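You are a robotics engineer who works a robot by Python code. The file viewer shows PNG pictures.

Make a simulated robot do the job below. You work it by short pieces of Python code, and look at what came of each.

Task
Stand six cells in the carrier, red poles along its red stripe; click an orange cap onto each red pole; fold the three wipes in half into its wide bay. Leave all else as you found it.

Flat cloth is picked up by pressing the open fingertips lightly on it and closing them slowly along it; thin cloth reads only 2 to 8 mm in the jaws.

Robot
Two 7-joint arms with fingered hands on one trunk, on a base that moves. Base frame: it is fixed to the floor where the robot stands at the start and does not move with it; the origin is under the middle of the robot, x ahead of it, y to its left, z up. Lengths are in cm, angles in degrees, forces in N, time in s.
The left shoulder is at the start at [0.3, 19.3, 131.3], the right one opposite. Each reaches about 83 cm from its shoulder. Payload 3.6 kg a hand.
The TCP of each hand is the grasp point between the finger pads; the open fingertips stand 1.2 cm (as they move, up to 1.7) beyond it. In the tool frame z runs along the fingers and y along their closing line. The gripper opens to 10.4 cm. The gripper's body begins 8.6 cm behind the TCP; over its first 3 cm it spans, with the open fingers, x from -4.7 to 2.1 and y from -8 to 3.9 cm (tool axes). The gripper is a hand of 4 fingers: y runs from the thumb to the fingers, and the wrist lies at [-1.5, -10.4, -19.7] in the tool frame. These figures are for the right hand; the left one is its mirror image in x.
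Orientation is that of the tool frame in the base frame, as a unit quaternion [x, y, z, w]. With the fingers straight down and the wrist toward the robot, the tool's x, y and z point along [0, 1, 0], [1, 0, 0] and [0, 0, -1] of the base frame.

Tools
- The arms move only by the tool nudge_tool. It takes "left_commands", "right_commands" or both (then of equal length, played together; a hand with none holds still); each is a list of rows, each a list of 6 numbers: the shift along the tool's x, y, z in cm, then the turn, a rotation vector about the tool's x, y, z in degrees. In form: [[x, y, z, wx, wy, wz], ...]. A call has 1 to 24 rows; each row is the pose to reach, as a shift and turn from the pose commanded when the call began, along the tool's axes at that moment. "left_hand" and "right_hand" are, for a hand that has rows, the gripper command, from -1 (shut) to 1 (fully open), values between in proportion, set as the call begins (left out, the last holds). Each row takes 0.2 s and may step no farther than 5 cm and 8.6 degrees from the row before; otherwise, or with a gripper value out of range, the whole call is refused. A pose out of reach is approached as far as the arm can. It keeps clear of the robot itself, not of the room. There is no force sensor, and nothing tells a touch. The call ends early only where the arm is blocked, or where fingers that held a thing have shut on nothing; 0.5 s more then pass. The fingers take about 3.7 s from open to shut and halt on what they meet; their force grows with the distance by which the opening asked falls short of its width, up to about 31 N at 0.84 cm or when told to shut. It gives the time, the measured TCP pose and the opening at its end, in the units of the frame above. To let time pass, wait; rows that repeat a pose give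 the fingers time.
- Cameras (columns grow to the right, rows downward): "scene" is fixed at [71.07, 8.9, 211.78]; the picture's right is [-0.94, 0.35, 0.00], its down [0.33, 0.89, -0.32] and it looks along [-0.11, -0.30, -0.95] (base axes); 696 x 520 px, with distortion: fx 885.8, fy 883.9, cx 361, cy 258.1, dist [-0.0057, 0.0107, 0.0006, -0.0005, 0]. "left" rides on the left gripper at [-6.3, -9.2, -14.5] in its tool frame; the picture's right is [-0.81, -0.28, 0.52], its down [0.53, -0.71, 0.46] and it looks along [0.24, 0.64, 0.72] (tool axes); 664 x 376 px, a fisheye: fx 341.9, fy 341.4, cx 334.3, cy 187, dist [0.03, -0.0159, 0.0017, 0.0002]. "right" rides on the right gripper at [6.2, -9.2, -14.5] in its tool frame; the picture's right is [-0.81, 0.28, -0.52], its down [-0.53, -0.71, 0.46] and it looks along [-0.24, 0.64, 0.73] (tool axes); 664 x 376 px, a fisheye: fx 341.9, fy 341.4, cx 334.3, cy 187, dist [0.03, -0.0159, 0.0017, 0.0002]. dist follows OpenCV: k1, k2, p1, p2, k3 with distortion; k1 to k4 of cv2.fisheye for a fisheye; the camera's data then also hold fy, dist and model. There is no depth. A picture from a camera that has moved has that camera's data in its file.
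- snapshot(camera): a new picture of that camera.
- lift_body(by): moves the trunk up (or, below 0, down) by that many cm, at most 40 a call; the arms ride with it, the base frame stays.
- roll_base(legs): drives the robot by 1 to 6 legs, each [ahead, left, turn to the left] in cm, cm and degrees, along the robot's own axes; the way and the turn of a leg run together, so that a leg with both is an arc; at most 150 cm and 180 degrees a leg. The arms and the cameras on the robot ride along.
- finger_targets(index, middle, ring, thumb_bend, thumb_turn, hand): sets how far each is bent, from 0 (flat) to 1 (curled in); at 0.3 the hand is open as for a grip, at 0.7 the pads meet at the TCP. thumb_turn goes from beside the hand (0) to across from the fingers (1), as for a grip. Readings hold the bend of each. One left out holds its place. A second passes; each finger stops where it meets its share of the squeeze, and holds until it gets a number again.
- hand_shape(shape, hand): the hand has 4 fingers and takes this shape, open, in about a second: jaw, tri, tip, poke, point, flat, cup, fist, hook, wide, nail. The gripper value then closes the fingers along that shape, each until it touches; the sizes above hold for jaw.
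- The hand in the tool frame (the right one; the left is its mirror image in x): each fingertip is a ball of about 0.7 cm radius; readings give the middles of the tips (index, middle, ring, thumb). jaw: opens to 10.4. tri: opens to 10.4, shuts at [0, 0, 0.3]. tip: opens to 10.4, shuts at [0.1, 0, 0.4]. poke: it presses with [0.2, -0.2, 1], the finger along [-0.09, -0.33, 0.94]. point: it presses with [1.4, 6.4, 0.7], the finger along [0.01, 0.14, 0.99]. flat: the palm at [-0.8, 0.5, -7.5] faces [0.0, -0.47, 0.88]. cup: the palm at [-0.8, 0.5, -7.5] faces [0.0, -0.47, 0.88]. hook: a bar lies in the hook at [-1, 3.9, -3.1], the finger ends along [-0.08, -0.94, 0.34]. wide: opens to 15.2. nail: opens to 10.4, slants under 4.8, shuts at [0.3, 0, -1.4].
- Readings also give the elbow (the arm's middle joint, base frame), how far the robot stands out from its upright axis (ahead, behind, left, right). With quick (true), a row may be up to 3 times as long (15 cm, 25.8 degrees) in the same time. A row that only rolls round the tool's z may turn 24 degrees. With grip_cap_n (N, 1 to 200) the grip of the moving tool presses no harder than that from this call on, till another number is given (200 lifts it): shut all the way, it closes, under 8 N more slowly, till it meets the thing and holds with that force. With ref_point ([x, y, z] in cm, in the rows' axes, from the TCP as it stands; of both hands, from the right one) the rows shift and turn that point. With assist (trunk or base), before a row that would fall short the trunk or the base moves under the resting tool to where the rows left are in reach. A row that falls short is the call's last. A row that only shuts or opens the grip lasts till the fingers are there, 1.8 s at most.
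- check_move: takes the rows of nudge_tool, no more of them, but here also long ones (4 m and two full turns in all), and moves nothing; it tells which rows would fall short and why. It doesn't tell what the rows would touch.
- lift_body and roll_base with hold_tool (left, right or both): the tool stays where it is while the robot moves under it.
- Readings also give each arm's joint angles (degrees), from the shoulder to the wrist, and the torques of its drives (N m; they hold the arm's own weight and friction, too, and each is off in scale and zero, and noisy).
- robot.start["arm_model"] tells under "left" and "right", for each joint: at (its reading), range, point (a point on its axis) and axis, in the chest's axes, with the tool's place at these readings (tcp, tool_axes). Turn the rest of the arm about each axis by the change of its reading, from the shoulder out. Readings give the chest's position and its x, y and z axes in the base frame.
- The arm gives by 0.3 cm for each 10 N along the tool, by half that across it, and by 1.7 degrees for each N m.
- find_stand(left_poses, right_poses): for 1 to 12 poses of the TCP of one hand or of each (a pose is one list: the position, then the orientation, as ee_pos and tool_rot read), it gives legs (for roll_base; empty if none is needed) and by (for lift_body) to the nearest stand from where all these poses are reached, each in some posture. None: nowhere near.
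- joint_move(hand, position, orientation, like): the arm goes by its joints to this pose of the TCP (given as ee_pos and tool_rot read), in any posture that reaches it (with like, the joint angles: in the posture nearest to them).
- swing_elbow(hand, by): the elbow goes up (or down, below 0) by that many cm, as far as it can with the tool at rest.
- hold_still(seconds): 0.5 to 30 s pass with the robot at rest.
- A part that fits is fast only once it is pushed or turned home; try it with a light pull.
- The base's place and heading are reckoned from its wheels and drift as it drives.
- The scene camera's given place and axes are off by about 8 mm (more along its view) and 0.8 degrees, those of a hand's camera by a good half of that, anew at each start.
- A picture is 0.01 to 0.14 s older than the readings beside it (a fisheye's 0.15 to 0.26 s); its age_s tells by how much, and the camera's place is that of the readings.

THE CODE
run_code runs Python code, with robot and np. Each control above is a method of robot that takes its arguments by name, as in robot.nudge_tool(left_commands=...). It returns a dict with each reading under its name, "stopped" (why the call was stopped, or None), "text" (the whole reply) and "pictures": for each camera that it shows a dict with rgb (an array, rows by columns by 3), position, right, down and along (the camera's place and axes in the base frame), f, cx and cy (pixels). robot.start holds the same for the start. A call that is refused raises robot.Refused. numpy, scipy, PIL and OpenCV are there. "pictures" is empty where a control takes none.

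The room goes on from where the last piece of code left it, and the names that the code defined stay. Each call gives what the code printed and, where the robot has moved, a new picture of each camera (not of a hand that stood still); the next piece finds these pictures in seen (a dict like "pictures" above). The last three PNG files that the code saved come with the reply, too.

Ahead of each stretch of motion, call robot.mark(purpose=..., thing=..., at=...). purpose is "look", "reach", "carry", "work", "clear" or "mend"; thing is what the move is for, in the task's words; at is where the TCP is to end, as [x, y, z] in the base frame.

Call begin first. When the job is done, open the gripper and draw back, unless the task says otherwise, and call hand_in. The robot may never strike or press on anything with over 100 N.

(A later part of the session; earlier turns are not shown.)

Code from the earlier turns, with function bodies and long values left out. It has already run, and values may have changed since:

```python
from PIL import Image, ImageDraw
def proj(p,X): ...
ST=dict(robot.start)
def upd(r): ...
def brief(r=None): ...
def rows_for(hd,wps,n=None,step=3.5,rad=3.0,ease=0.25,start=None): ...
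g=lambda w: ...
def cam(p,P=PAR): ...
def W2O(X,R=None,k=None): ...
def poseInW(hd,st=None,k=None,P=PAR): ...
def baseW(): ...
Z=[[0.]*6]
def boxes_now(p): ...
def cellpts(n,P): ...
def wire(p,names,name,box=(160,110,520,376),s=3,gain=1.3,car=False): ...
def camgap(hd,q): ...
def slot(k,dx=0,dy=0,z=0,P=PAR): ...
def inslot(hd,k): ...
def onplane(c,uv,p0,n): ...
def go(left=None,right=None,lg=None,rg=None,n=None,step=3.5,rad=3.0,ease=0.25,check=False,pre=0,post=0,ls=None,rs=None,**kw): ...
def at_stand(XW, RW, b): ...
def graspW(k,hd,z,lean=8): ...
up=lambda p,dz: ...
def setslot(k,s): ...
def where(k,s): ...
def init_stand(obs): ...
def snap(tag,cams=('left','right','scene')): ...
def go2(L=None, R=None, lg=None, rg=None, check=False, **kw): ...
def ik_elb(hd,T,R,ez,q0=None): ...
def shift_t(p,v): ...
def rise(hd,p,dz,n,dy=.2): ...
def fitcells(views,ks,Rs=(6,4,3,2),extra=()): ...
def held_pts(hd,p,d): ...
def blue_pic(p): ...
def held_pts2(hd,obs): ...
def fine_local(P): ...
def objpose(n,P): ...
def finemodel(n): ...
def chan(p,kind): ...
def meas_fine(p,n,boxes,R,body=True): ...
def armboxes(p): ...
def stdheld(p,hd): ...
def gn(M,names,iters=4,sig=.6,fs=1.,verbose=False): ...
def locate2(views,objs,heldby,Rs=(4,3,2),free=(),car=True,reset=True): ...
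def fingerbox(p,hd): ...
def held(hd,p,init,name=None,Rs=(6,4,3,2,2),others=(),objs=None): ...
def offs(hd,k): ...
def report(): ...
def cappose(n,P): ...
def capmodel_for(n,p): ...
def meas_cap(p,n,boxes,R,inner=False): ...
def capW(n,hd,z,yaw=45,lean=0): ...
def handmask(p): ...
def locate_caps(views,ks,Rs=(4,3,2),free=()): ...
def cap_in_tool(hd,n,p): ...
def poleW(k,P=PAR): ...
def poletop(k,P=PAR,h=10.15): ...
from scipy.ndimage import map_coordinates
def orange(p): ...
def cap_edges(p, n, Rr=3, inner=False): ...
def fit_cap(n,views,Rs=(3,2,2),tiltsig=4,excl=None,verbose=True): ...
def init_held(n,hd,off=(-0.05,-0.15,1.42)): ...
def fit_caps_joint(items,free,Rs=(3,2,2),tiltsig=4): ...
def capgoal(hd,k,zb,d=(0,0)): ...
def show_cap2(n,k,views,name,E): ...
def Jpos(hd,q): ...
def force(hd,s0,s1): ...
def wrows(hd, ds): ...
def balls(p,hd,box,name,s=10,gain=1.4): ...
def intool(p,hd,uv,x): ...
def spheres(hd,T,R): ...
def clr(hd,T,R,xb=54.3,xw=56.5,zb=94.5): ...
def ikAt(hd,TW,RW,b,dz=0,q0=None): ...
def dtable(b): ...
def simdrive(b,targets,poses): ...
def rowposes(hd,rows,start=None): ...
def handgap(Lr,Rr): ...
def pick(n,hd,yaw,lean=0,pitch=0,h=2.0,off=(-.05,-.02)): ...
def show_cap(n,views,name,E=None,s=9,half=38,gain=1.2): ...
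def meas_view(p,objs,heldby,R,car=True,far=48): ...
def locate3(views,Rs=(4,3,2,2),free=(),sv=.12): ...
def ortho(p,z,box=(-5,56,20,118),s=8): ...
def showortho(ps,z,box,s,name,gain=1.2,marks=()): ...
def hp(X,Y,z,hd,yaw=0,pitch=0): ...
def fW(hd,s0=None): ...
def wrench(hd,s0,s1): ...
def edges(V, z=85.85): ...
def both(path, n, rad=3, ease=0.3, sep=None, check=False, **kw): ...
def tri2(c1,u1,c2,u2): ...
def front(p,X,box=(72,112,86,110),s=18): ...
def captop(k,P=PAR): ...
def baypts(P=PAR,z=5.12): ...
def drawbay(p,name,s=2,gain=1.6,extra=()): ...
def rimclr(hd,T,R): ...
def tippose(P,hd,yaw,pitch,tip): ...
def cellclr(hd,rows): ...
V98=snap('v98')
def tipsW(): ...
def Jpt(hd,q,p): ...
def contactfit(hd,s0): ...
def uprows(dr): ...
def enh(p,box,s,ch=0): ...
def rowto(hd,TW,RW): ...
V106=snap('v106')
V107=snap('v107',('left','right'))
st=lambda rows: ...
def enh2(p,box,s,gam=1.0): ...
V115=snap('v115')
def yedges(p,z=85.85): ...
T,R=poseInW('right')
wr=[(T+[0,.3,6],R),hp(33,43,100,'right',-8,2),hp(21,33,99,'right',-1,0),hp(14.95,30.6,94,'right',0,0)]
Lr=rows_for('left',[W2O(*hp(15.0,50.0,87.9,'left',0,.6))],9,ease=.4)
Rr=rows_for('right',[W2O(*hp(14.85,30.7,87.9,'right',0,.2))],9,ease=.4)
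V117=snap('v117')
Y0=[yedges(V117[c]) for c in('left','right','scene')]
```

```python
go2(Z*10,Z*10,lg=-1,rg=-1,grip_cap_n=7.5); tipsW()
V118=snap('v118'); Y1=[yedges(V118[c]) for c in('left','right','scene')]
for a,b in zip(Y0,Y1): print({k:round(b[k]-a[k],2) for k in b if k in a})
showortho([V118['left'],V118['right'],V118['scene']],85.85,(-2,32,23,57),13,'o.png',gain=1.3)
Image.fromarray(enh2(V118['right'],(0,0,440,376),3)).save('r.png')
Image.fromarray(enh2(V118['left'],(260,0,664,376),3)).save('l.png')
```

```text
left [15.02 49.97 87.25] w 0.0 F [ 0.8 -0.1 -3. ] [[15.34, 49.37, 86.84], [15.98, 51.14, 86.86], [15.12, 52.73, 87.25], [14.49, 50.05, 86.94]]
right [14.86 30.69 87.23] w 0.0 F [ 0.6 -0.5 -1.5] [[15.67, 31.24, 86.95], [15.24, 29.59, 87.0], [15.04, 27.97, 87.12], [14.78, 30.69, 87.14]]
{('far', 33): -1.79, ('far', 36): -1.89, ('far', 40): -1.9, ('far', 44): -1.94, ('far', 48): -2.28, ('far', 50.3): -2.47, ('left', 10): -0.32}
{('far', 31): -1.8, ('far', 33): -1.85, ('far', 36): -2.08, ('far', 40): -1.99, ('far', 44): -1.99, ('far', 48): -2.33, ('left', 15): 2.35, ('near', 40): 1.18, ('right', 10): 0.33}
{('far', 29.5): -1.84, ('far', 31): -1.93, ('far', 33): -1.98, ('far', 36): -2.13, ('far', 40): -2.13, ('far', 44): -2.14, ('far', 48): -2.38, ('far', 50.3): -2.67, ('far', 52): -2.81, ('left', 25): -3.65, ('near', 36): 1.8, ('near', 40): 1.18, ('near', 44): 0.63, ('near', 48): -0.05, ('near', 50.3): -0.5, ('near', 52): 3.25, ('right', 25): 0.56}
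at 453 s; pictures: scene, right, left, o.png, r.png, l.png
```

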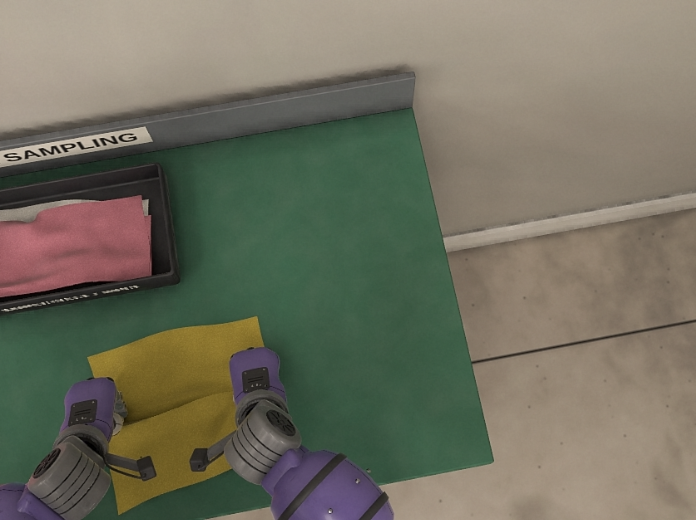

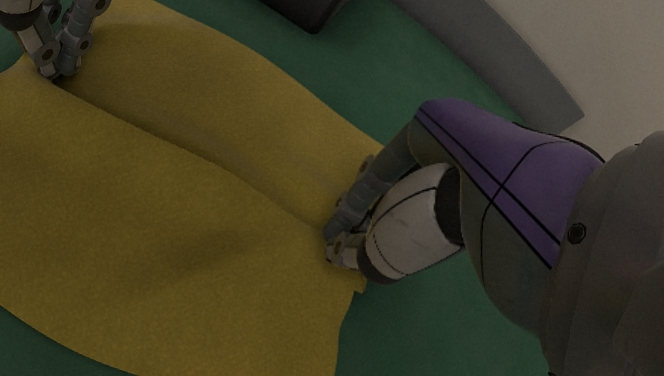

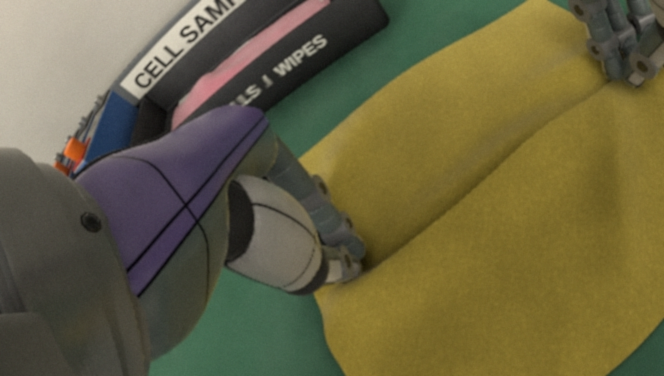

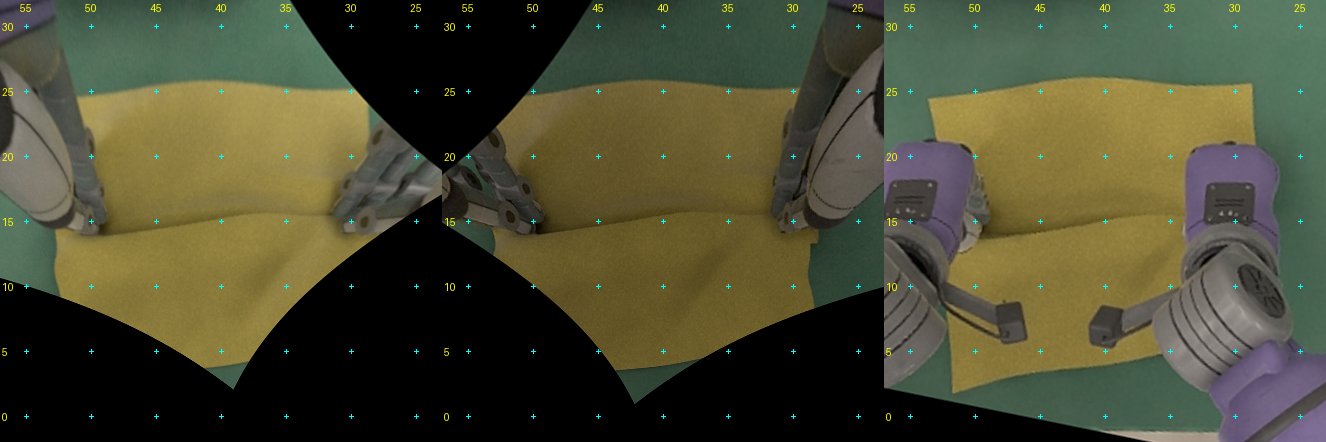

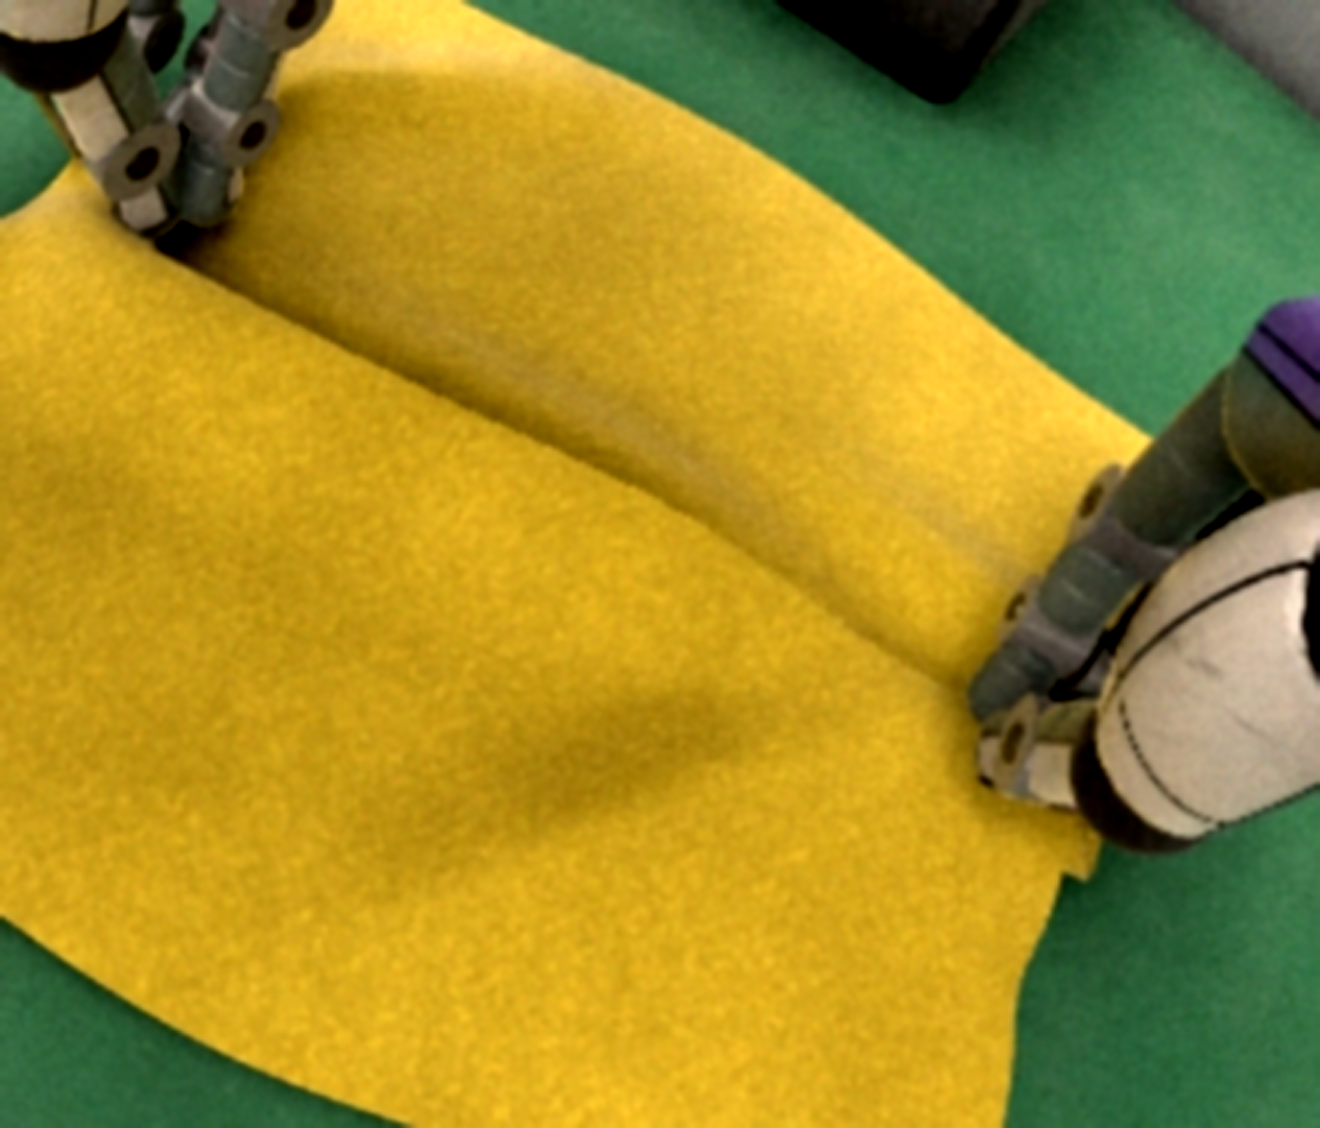

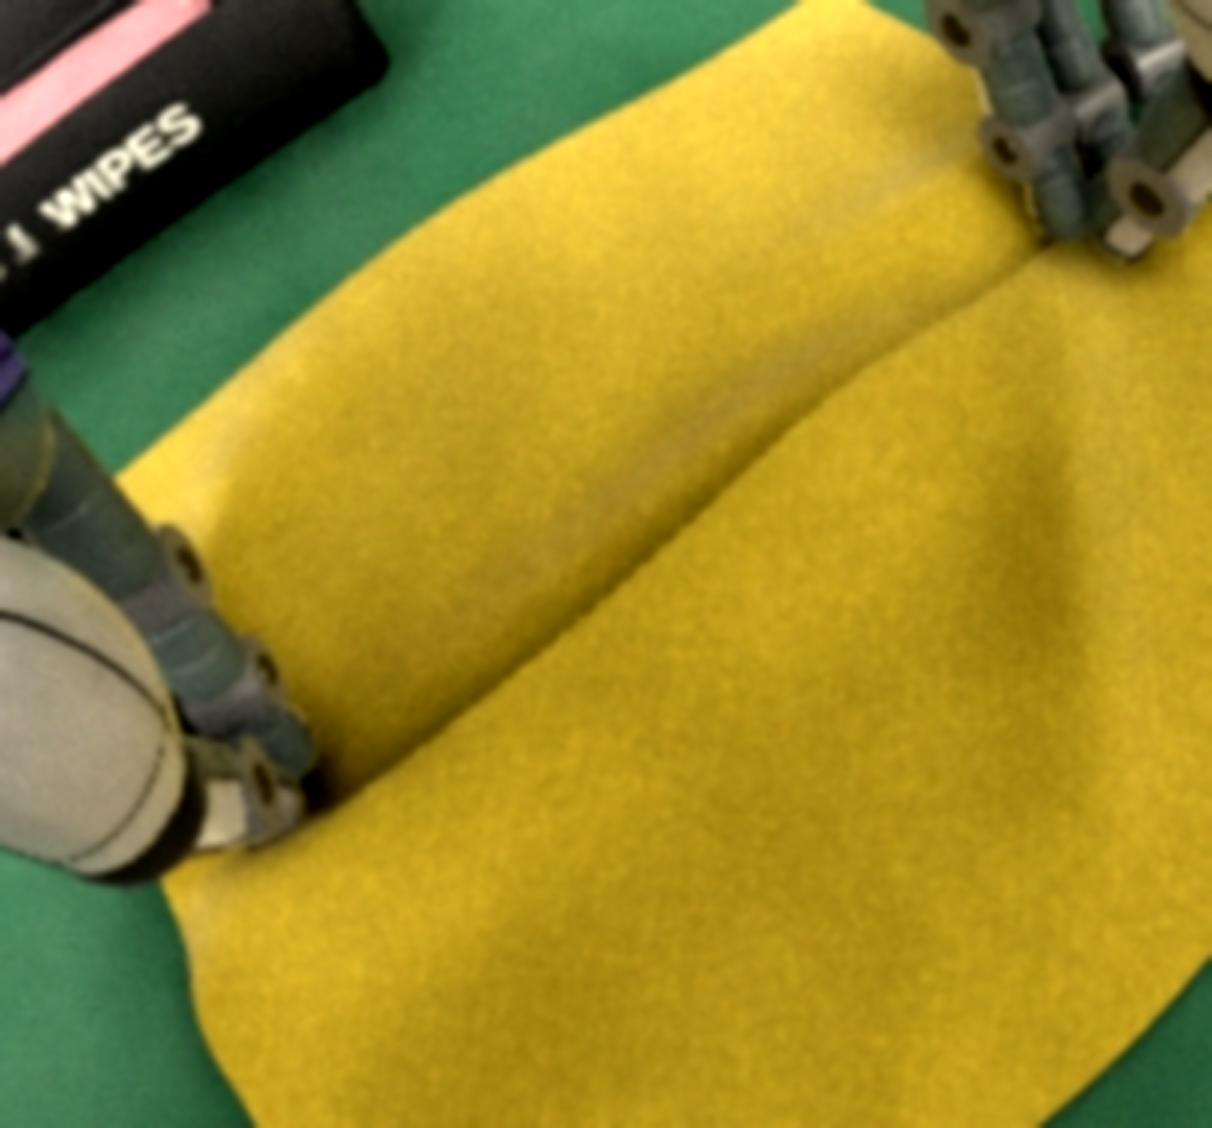

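```python
robot.mark(purpose='carry',thing='yellow wipe',at=[float(x) for x in W2O([14.86,30.7,91])])
dz=[0,.1,.3,.6,1.0,1.6,2.4,3.3,4.0]
go2(wrows('left',[(0,0,d) for d in dz]),wrows('right',[(0,0,d) for d in dz]),lg=-1,rg=-1,grip_cap_n=15); tipsW()
V119=snap('v119'); Y1=[yedges(V119[c]) for c in('left','right','scene')]; print(Y1[2])
showortho([V119['left'],V119['right'],V119['scene']],85.85,(-2,32,23,57),13,'o.png',gain=1.3)
Image.fromarray(enh2(V119['right'],(0,0,440,376),3)).save('r.png')
Image.fromarray(enh2(V119['left'],(260,0,664,376),3)).save('l.png')
```

```text
left [15.03 50.02 91.18] w 0.0 F [ 2.9 -1.8 -1.7] [[15.09, 49.29, 90.83], [16.07, 51.25, 90.67], [15.13, 52.78, 91.17], [14.96, 50.33, 90.97]]
right [14.84 30.68 91.19] w 0.0 F [-0.1 -1.5  1.8] [[15.71, 31.27, 90.77], [15.22, 29.58, 90.96], [15.11, 28.01, 91.12], [14.62, 30.75, 91.07]]
{('far', 29.5): 25.83, ('far', 31): 25.68, ('far', 33): 25.63, ('far', 36): 25.73, ('far', 40): 26.07, ('far', 44): 25.68, ('far', 48): 24.52, ('far', 50.3): 23.89, ('far', 52): 23.45, ('left', 5): 52.69, ('left', 25): 46.3, ('near', 40): 4.07, ('near', 44): 3.84, ('near', 48): 3.43, ('near', 50.3): 2.89, ('near', 52): 2.44, ('right', 25): 29.22}
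at 456 s; pictures: scene, right, left, o.png, r.png, l.png
```

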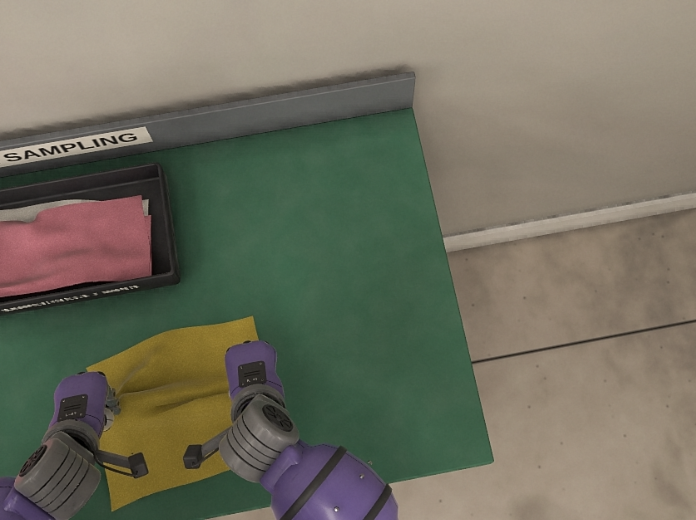

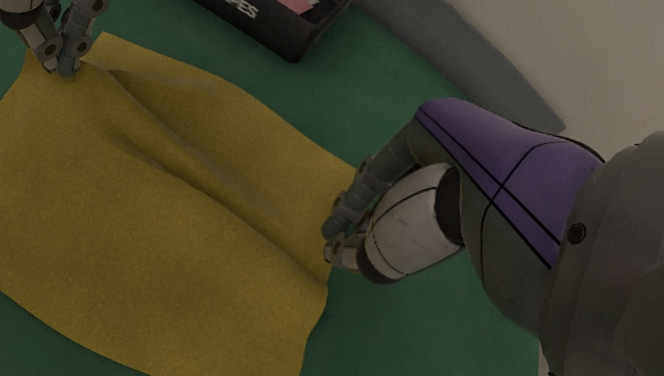

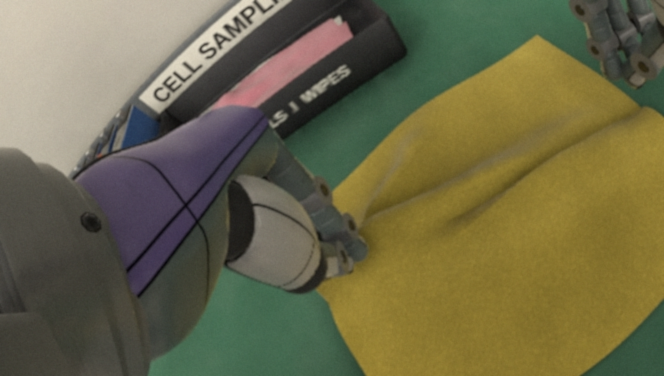

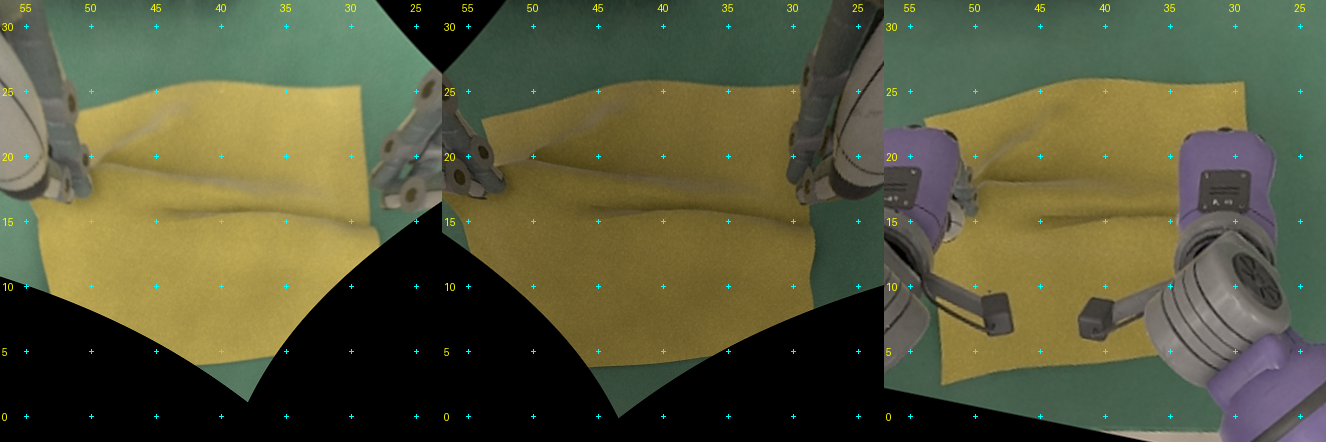

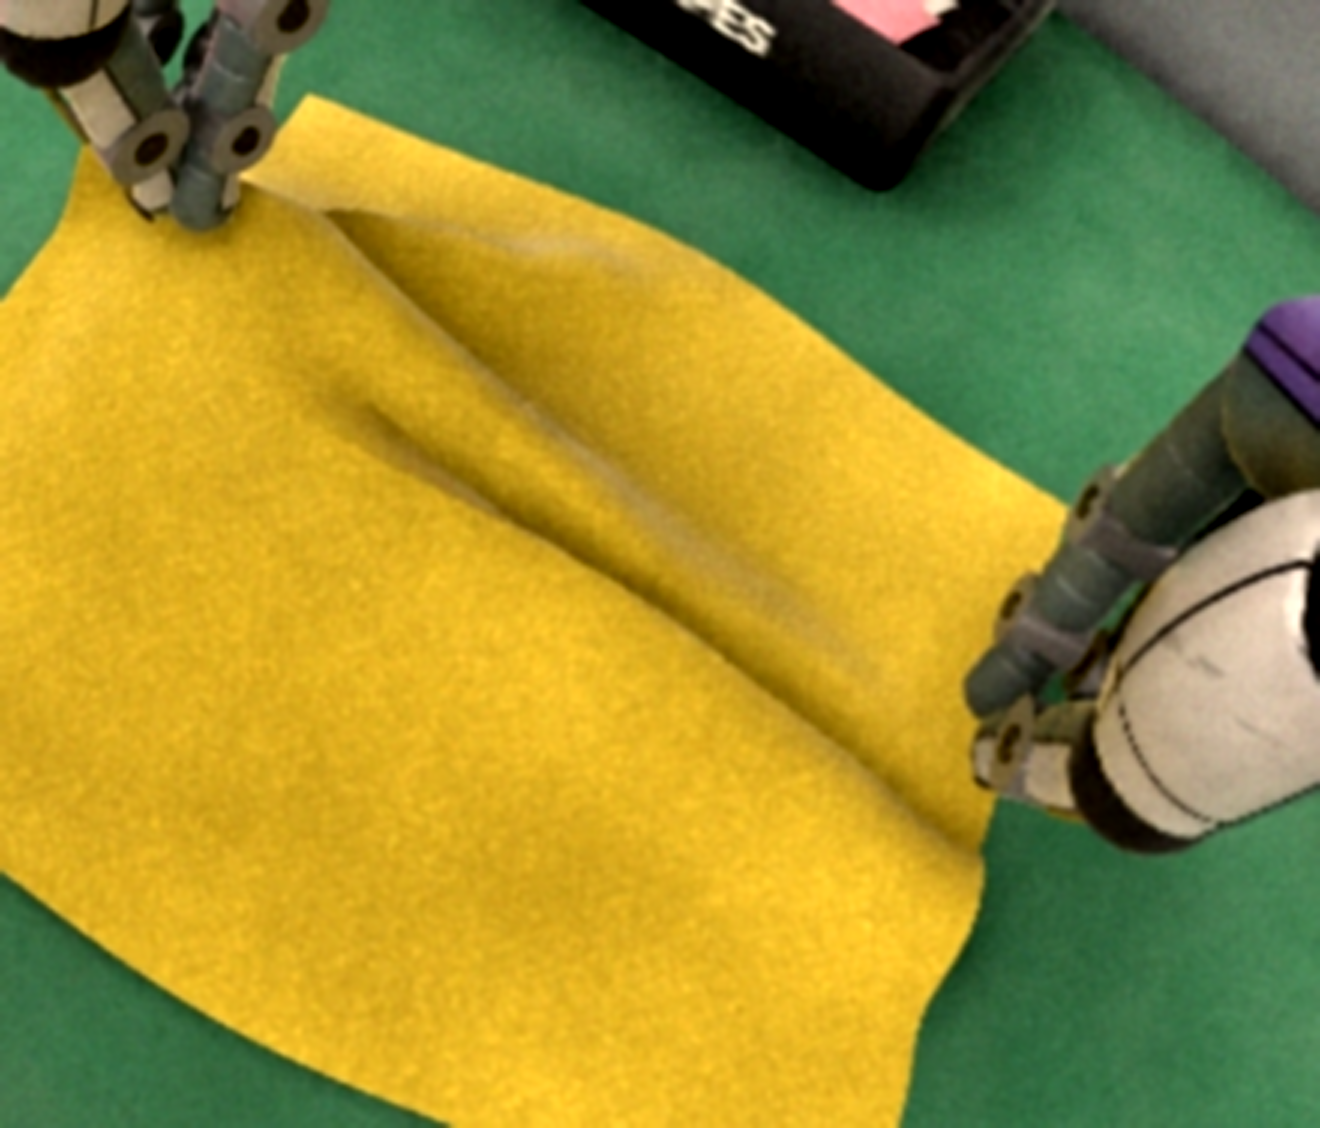

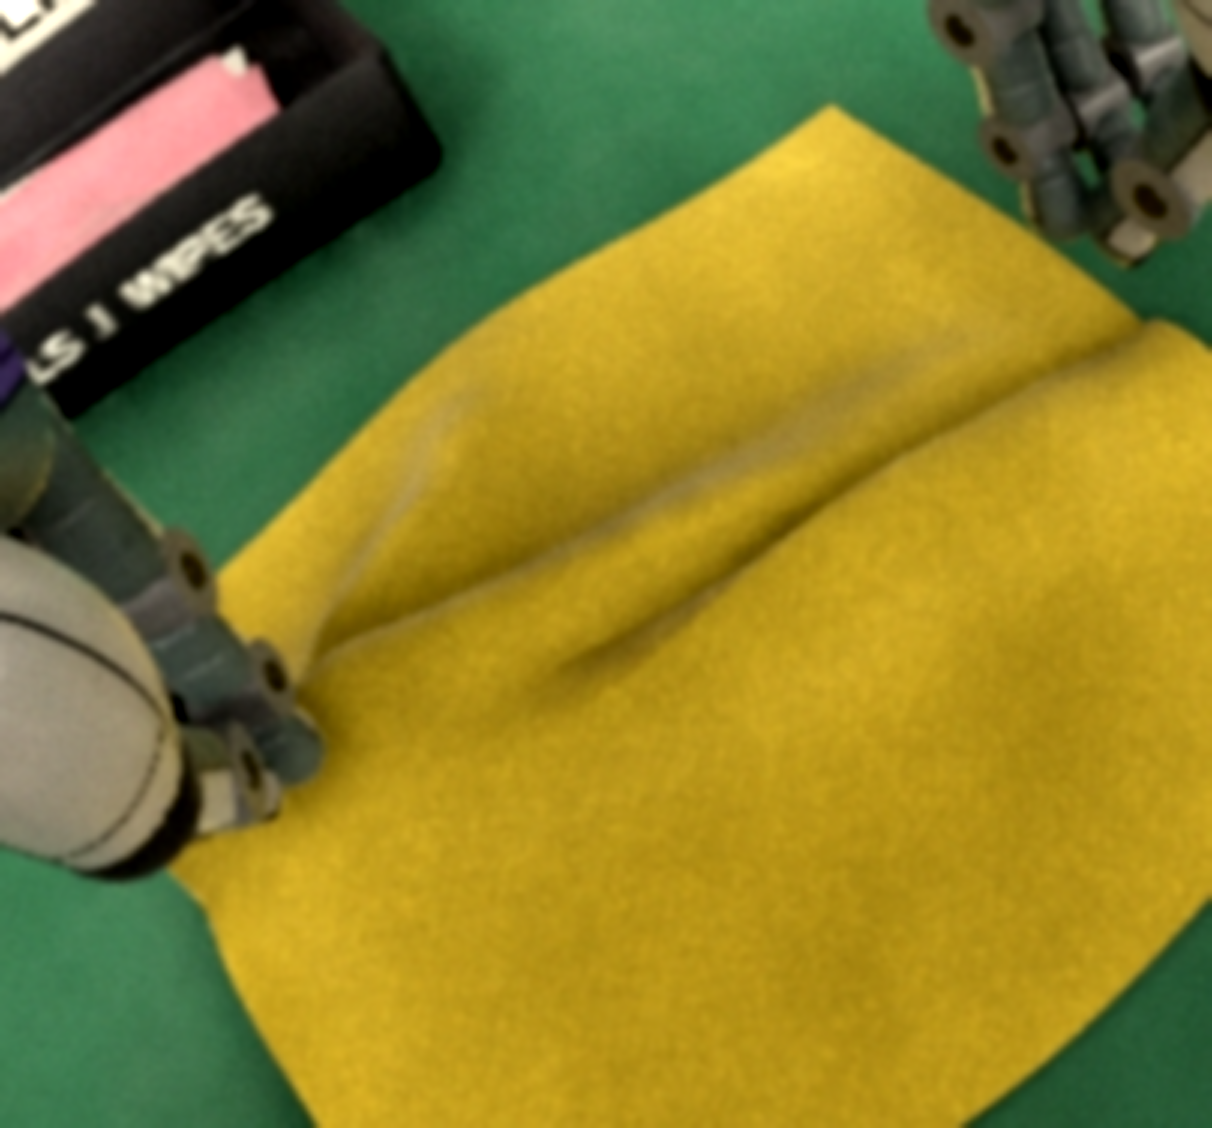

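```python
robot.mark(purpose='mend',thing='yellow wipe',at=[float(x) for x in W2O([22.5,31.8,87.3])])
Lr=[rowto('left',*hp(X,50,z,'left',0,.6)) for X,z in[(15,91),(14.9,90.4),(14.8,89.6),(14.7,88.8),(14.6,88.1),(14.6,87.7),(14.6,87.55)]+[(14.6+4.3*k/10,87.55) for k in range(1,11)]]
Rr=[rowto('right',*hp(X,Y,z,'right',0,p_)) for X,Y,z,p_ in[(15.6,30.9,91,1),(16.8,31.3,90.5,2.5),(17.8,31.7,89.6,4),(18.2,31.8,88.6,5),(18.2,31.8,87.8,5),(18.2,31.8,87.35,5),(18.2,31.8,87.15,5)]+[(18.2+4.3*k/10,31.8-.05*k,87.15,5) for k in range(1,11)]]
if go2(Lr,Rr,check=True):
    go2(Lr,Rr); tipsW()
    V120=snap('v120'); Y1=[yedges(V120[c]) for c in('left','right','scene')]; print(Y1[2])
    showortho([V120['left'],V120['right'],V120['scene']],85.85,(-2,34,23,57),13,'o.png',gain=1.3)
    Image.fromarray(enh2(V120['scene'],(70,280,320,520),4)).save('s.png')
```

```text
17 rows: every row is in reach
left [18.87 49.95 87.54] w 0.0 F [ 4.5 -2.5 -1.5] [[18.94, 49.22, 87.19], [19.92, 51.18, 87.03], [18.98, 52.71, 87.53], [18.8, 50.26, 87.33]]
right [22.42 31.32 87.22] w 0.0 F [11.1  1.3 -5.8] [[23.07, 31.86, 86.81], [22.5, 30.21, 86.9], [22.45, 28.59, 87.1], [22.43, 31.34, 87.12]]
{('far', 36): 28.4, ('far', 40): 28.06, ('far', 44): 27.04, ('far', 48): 25.44, ('left', 25): 49.14, ('near', 33): 5.29, ('near', 36): 5.6, ('near', 40): 5.74, ('near', 44): 5.96, ('near', 48): 6.37, ('near', 50.3): 6.41, ('near', 52): 6.28}
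at 460 s; pictures: scene, right, left, o.png, s.png
```

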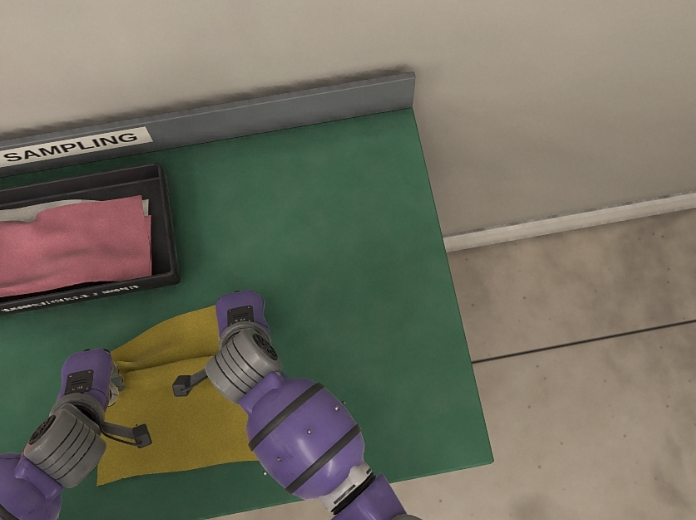

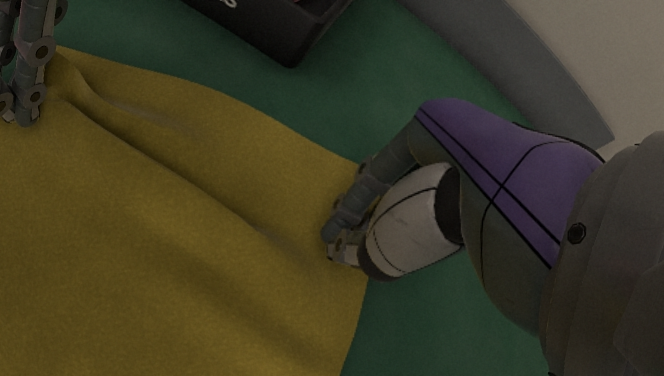

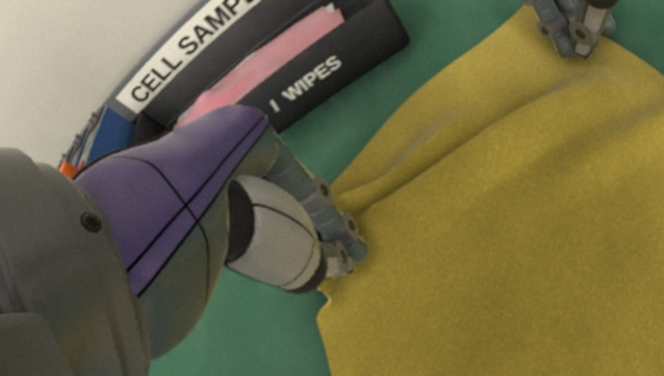

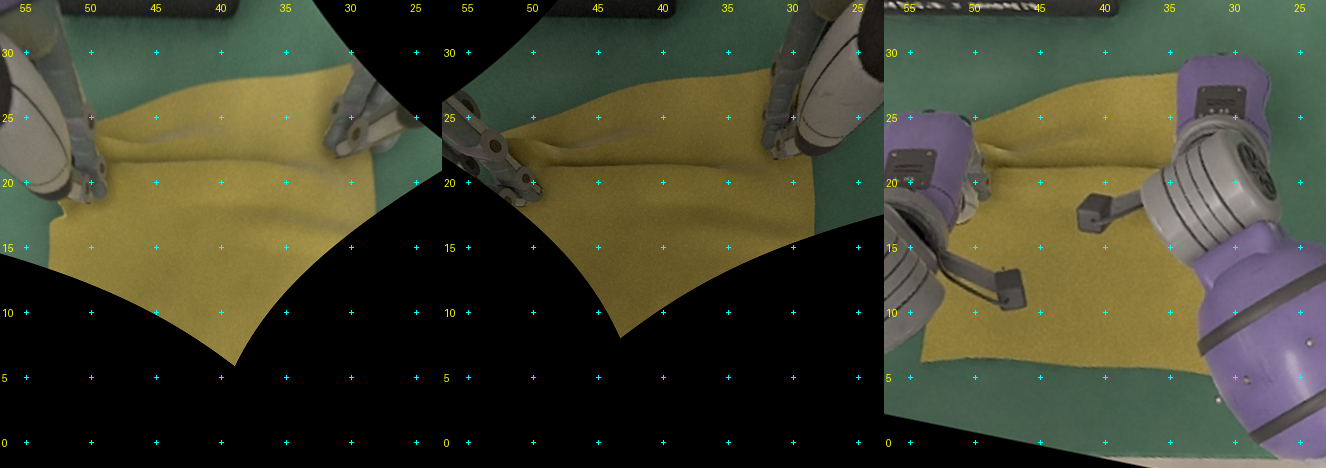

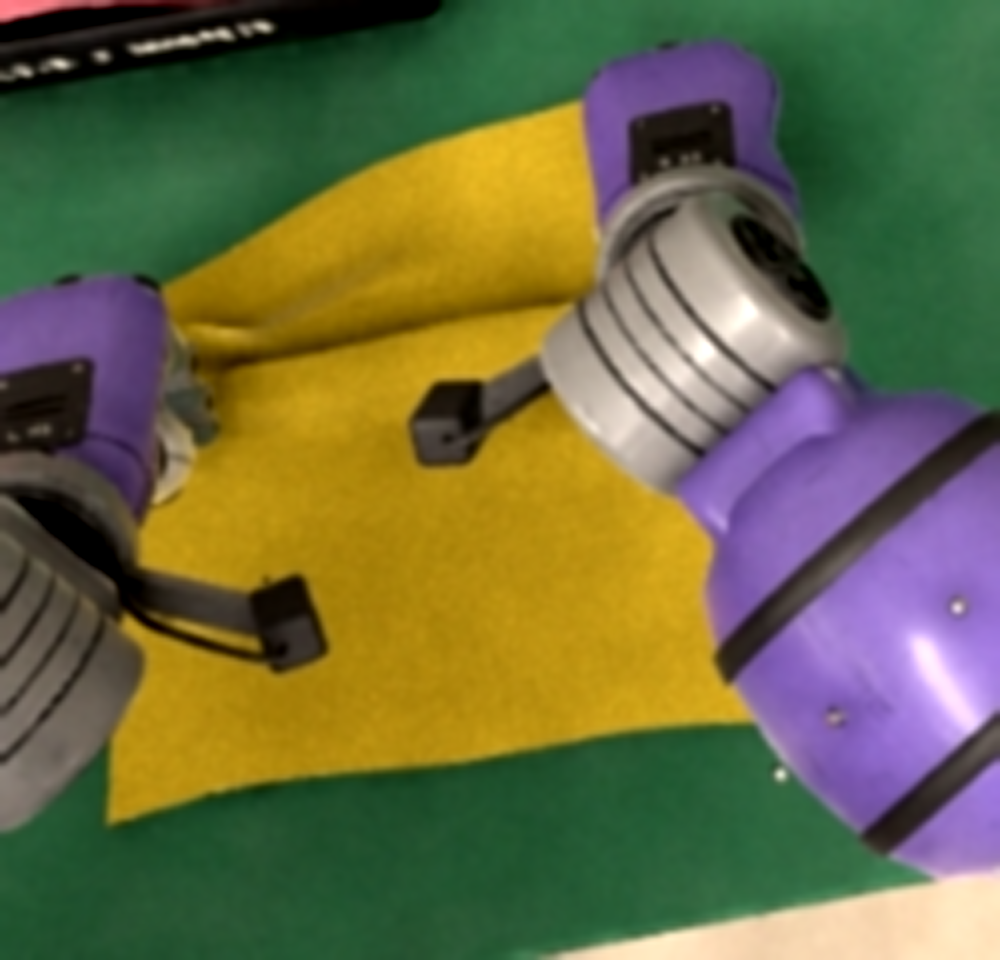

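```python
th=np.array([0,-4.12,.22])
def thp(hd,X,Y,z,p_,yaw=0): return tippose((X,Y,z),hd,yaw,p_,th)
for hd,a in(('left',(7.95,50.4,86.9,-18)),('right',(9.15,31.1,87.0,-18)),('left',(7.95,50.4,86.9,0)),('right',(9.15,31.1,87,0)),('left',(4.6,50.4,86.9,0))):
    print(hd,thp(hd,*a)[0].round(1),ikAt(hd,*thp(hd,*a),baseW()))
robot.mark(purpose='mend',thing='yellow wipe',at=[float(x) for x in W2O([17.8,31.2,90])])
dz=[0,0,0,.4,1.2,2.2,3.0]
go2(wrows('left',[(0,0,d) for d in dz]),wrows('right',[(0,0,d) for d in [.2,.6,1.2,1.8,2.4,2.8,3.2]]),lg=g(1.6),rg=g(6.7)); tipsW()
V121=snap('v121'); print(yedges(V121['scene']))
showortho([V121['left'],V121['right'],V121['scene']],85.85,(-2,34,23,57),13,'o.png',gain=1.3)
```

```text
left [11.8 50.4 88.4] (array([ 15.,  15., -70., 113., -39., -83.,  71.]), np.float64(0.0), np.float64(38.0), array([-13.,  79., 101.]), (np.float64(-7.2), np.float64(6.1)))
right [13.  31.1 88.5] (array([-24.,  31.,  -6., 127.,  -6., -41.,  36.]), np.float64(0.0), np.float64(32.1), array([-30.,  20., 107.]), (np.float64(-5.5), np.float64(7.6)))
left [12.1 50.4 87.1] (array([ 19.,  11., -61., 111., -17., -90.,  61.]), np.float64(0.0), np.float64(38.8), array([-11.,  77., 101.]), (np.float64(-5.8), np.float64(7.5)))
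right [13.3 31.1 87.2] (array([ -8.,  44., -17., 125.,  12., -62.,  41.]), np.float64(0.0), np.float64(33.0), array([-22.,  14., 108.]), (np.float64(-5.3), np.float64(7.7)))
left [ 8.7 50.4 87.1] (array([ 15.,  12., -64., 115., -21., -92.,  62.]), np.float64(0.0), np.float64(37.2), array([-13.,  78., 101.]), (np.float64(-5.7), np.float64(7.6)))
left [18.9  49.94 90.54] w 1.68 F [ 4.8 -1.4 -1.1] [[20.42, 49.36, 90.2], [20.37, 50.93, 90.16], [20.43, 52.73, 90.5], [17.33, 49.95, 90.27]]
right [22.5  31.32 90.37] w 6.56 F [6.2 0.1 1.5] [[26.44, 31.95, 89.6], [26.46, 30.21, 89.64], [26.52, 28.68, 90.06], [18.37, 31.34, 90.46]]
{('far', 36): 28.98, ('far', 40): 28.93, ('far', 44): 28.25, ('far', 48): 26.94, ('far', 50.3): 26.36, ('near', 33): 6.23, ('near', 36): 6.73, ('near', 40): 6.96, ('near', 44): 7.18, ('near', 48): 7.72, ('near', 50.3): 7.95, ('near', 52): 7.99}
at 461 s; pictures: scene, right, left, o.png
```

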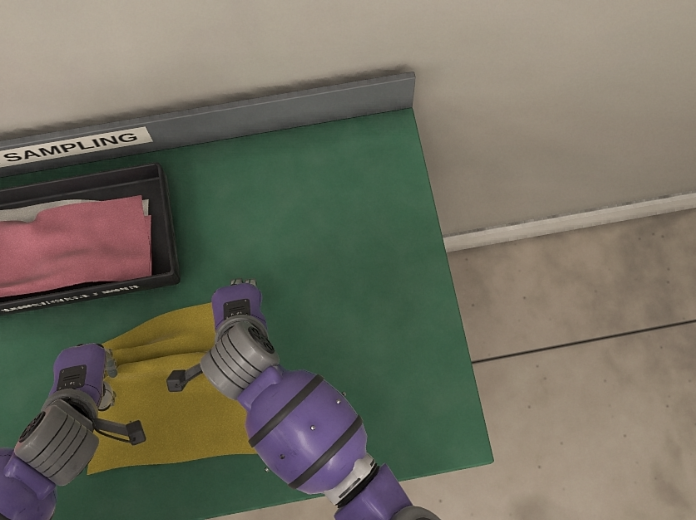

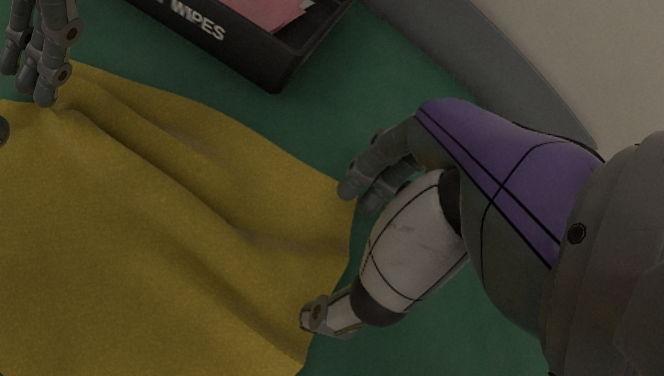

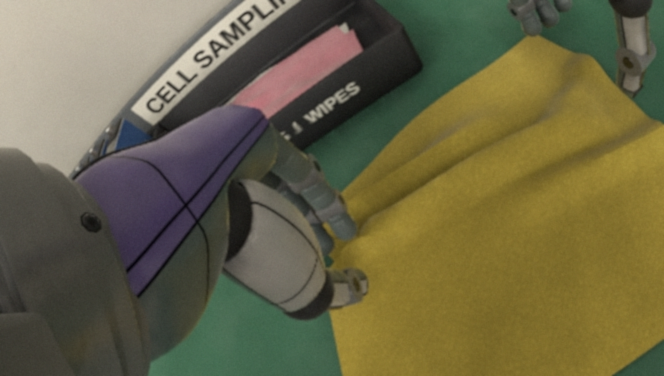

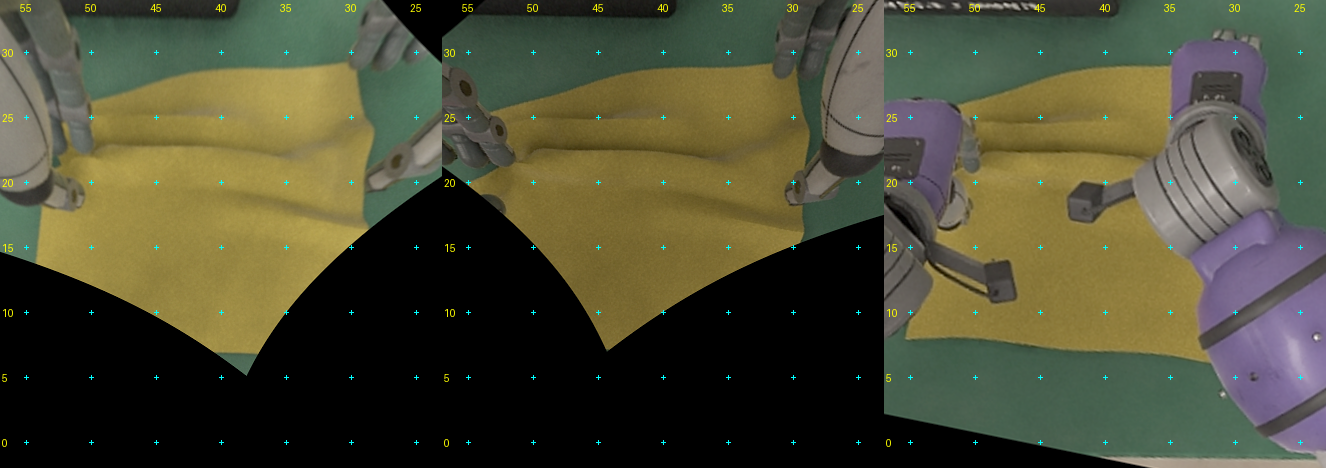

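```python
a=enh2(V121['right'],(0,30,150,180),5); b=enh2(V121['left'],(290,170,440,320),5)
Image.fromarray(np.hstack([a,b])).save('r.png')
Image.fromarray(enh2(V121['scene'],(60,320,200,480),6)).save('s.png')
cl,cr,cs=cam(V121['left']),cam(V121['right']),cam(V121['scene'])
```

```text
at 461 s; pictures: r.png, s.png
```

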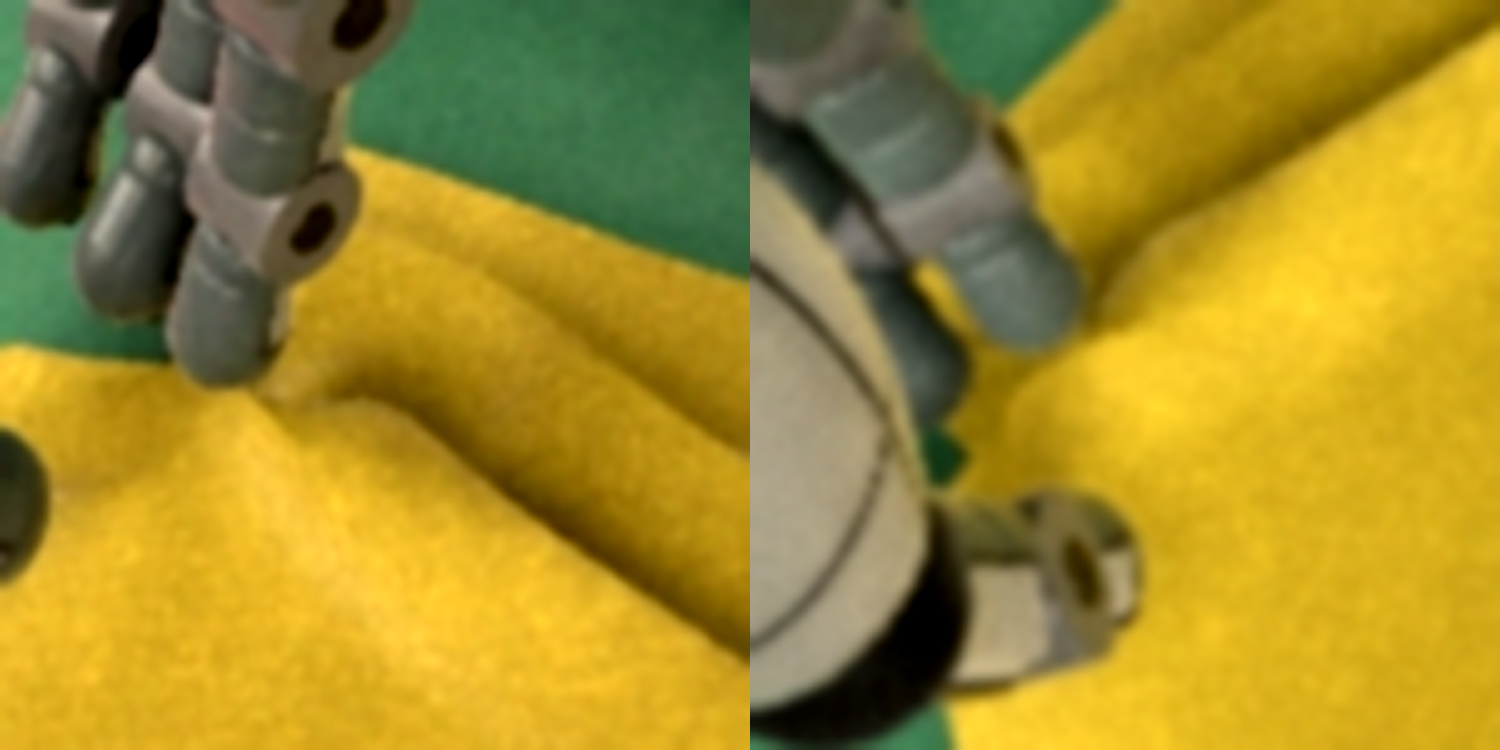

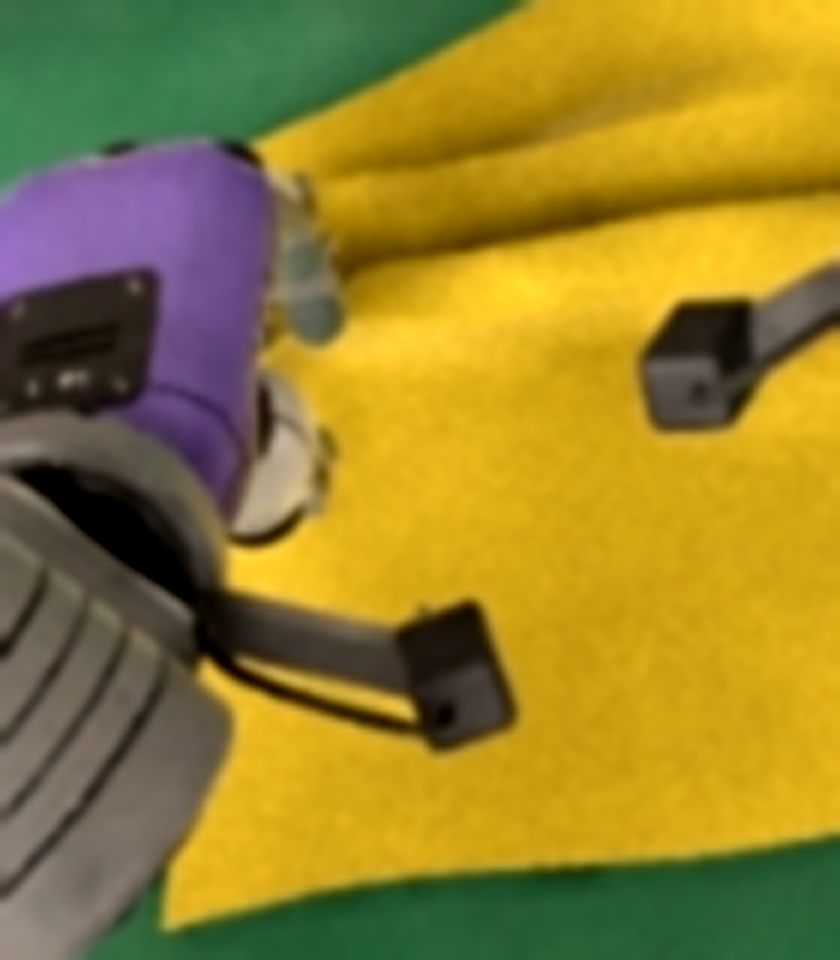

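```python
robot.mark(purpose='mend',thing='yellow wipe',at=[float(x) for x in W2O([13.5,32.2,88.4])])
def thpath(hd,pts,n,ease=.35): return rows_for(hd,[W2O(*thp(hd,*p)) for p in pts],n,rad=1.0,ease=ease)
Lr=thpath('left',[(16.0,51.0,90.8,-15),(16.5,51.4,89.6,-22),(16.5,51.4,87.4,-22)],11); Rr=thpath('right',[(15.5,32,90.5,-12),(14.65,32.2,89.4,-20),(14.65,32.2,87.5,-20)],11)
if go2(Lr,Rr,check=True):
    go2(Lr,Rr,lg=g(6.8)); S0=dict(ST); tipsW()
    go2(wrows('left',[(0,0,-.3),(0,0,-.55),(0,0,-.68)]),wrows('right',[(0,0,-.3),(0,0,-.55),(0,0,-.68)])); tipsW()
```

```text
11 rows: every row is in reach
left [20.25 51.43 89.14] w 6.64 F [0. 0. 0.] [[24.15, 50.77, 90.28], [24.15, 52.49, 90.29], [24.08, 54.21, 90.69], [16.46, 51.39, 87.3]]
right [18.46 32.19 89.09] w 6.56 F [0. 0. 0.] [[22.36, 32.81, 90.06], [22.36, 31.07, 90.11], [22.24, 29.54, 90.52], [14.69, 32.2, 87.42]]
left [20.15 51.39 88.65] w 6.6 F [-0.3  0.6 -2.2] [[24.05, 50.73, 89.78], [24.06, 52.45, 89.78], [23.98, 54.17, 90.18], [16.48, 51.57, 86.84]]
right [18.39 32.2  88.62] w 6.44 F [ 3.   0.4 -7.4] [[22.29, 32.82, 89.57], [22.29, 31.08, 89.62], [22.17, 29.55, 90.03], [14.74, 32.23, 87.07]]
at 465 s; pictures: scene, right, left
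```

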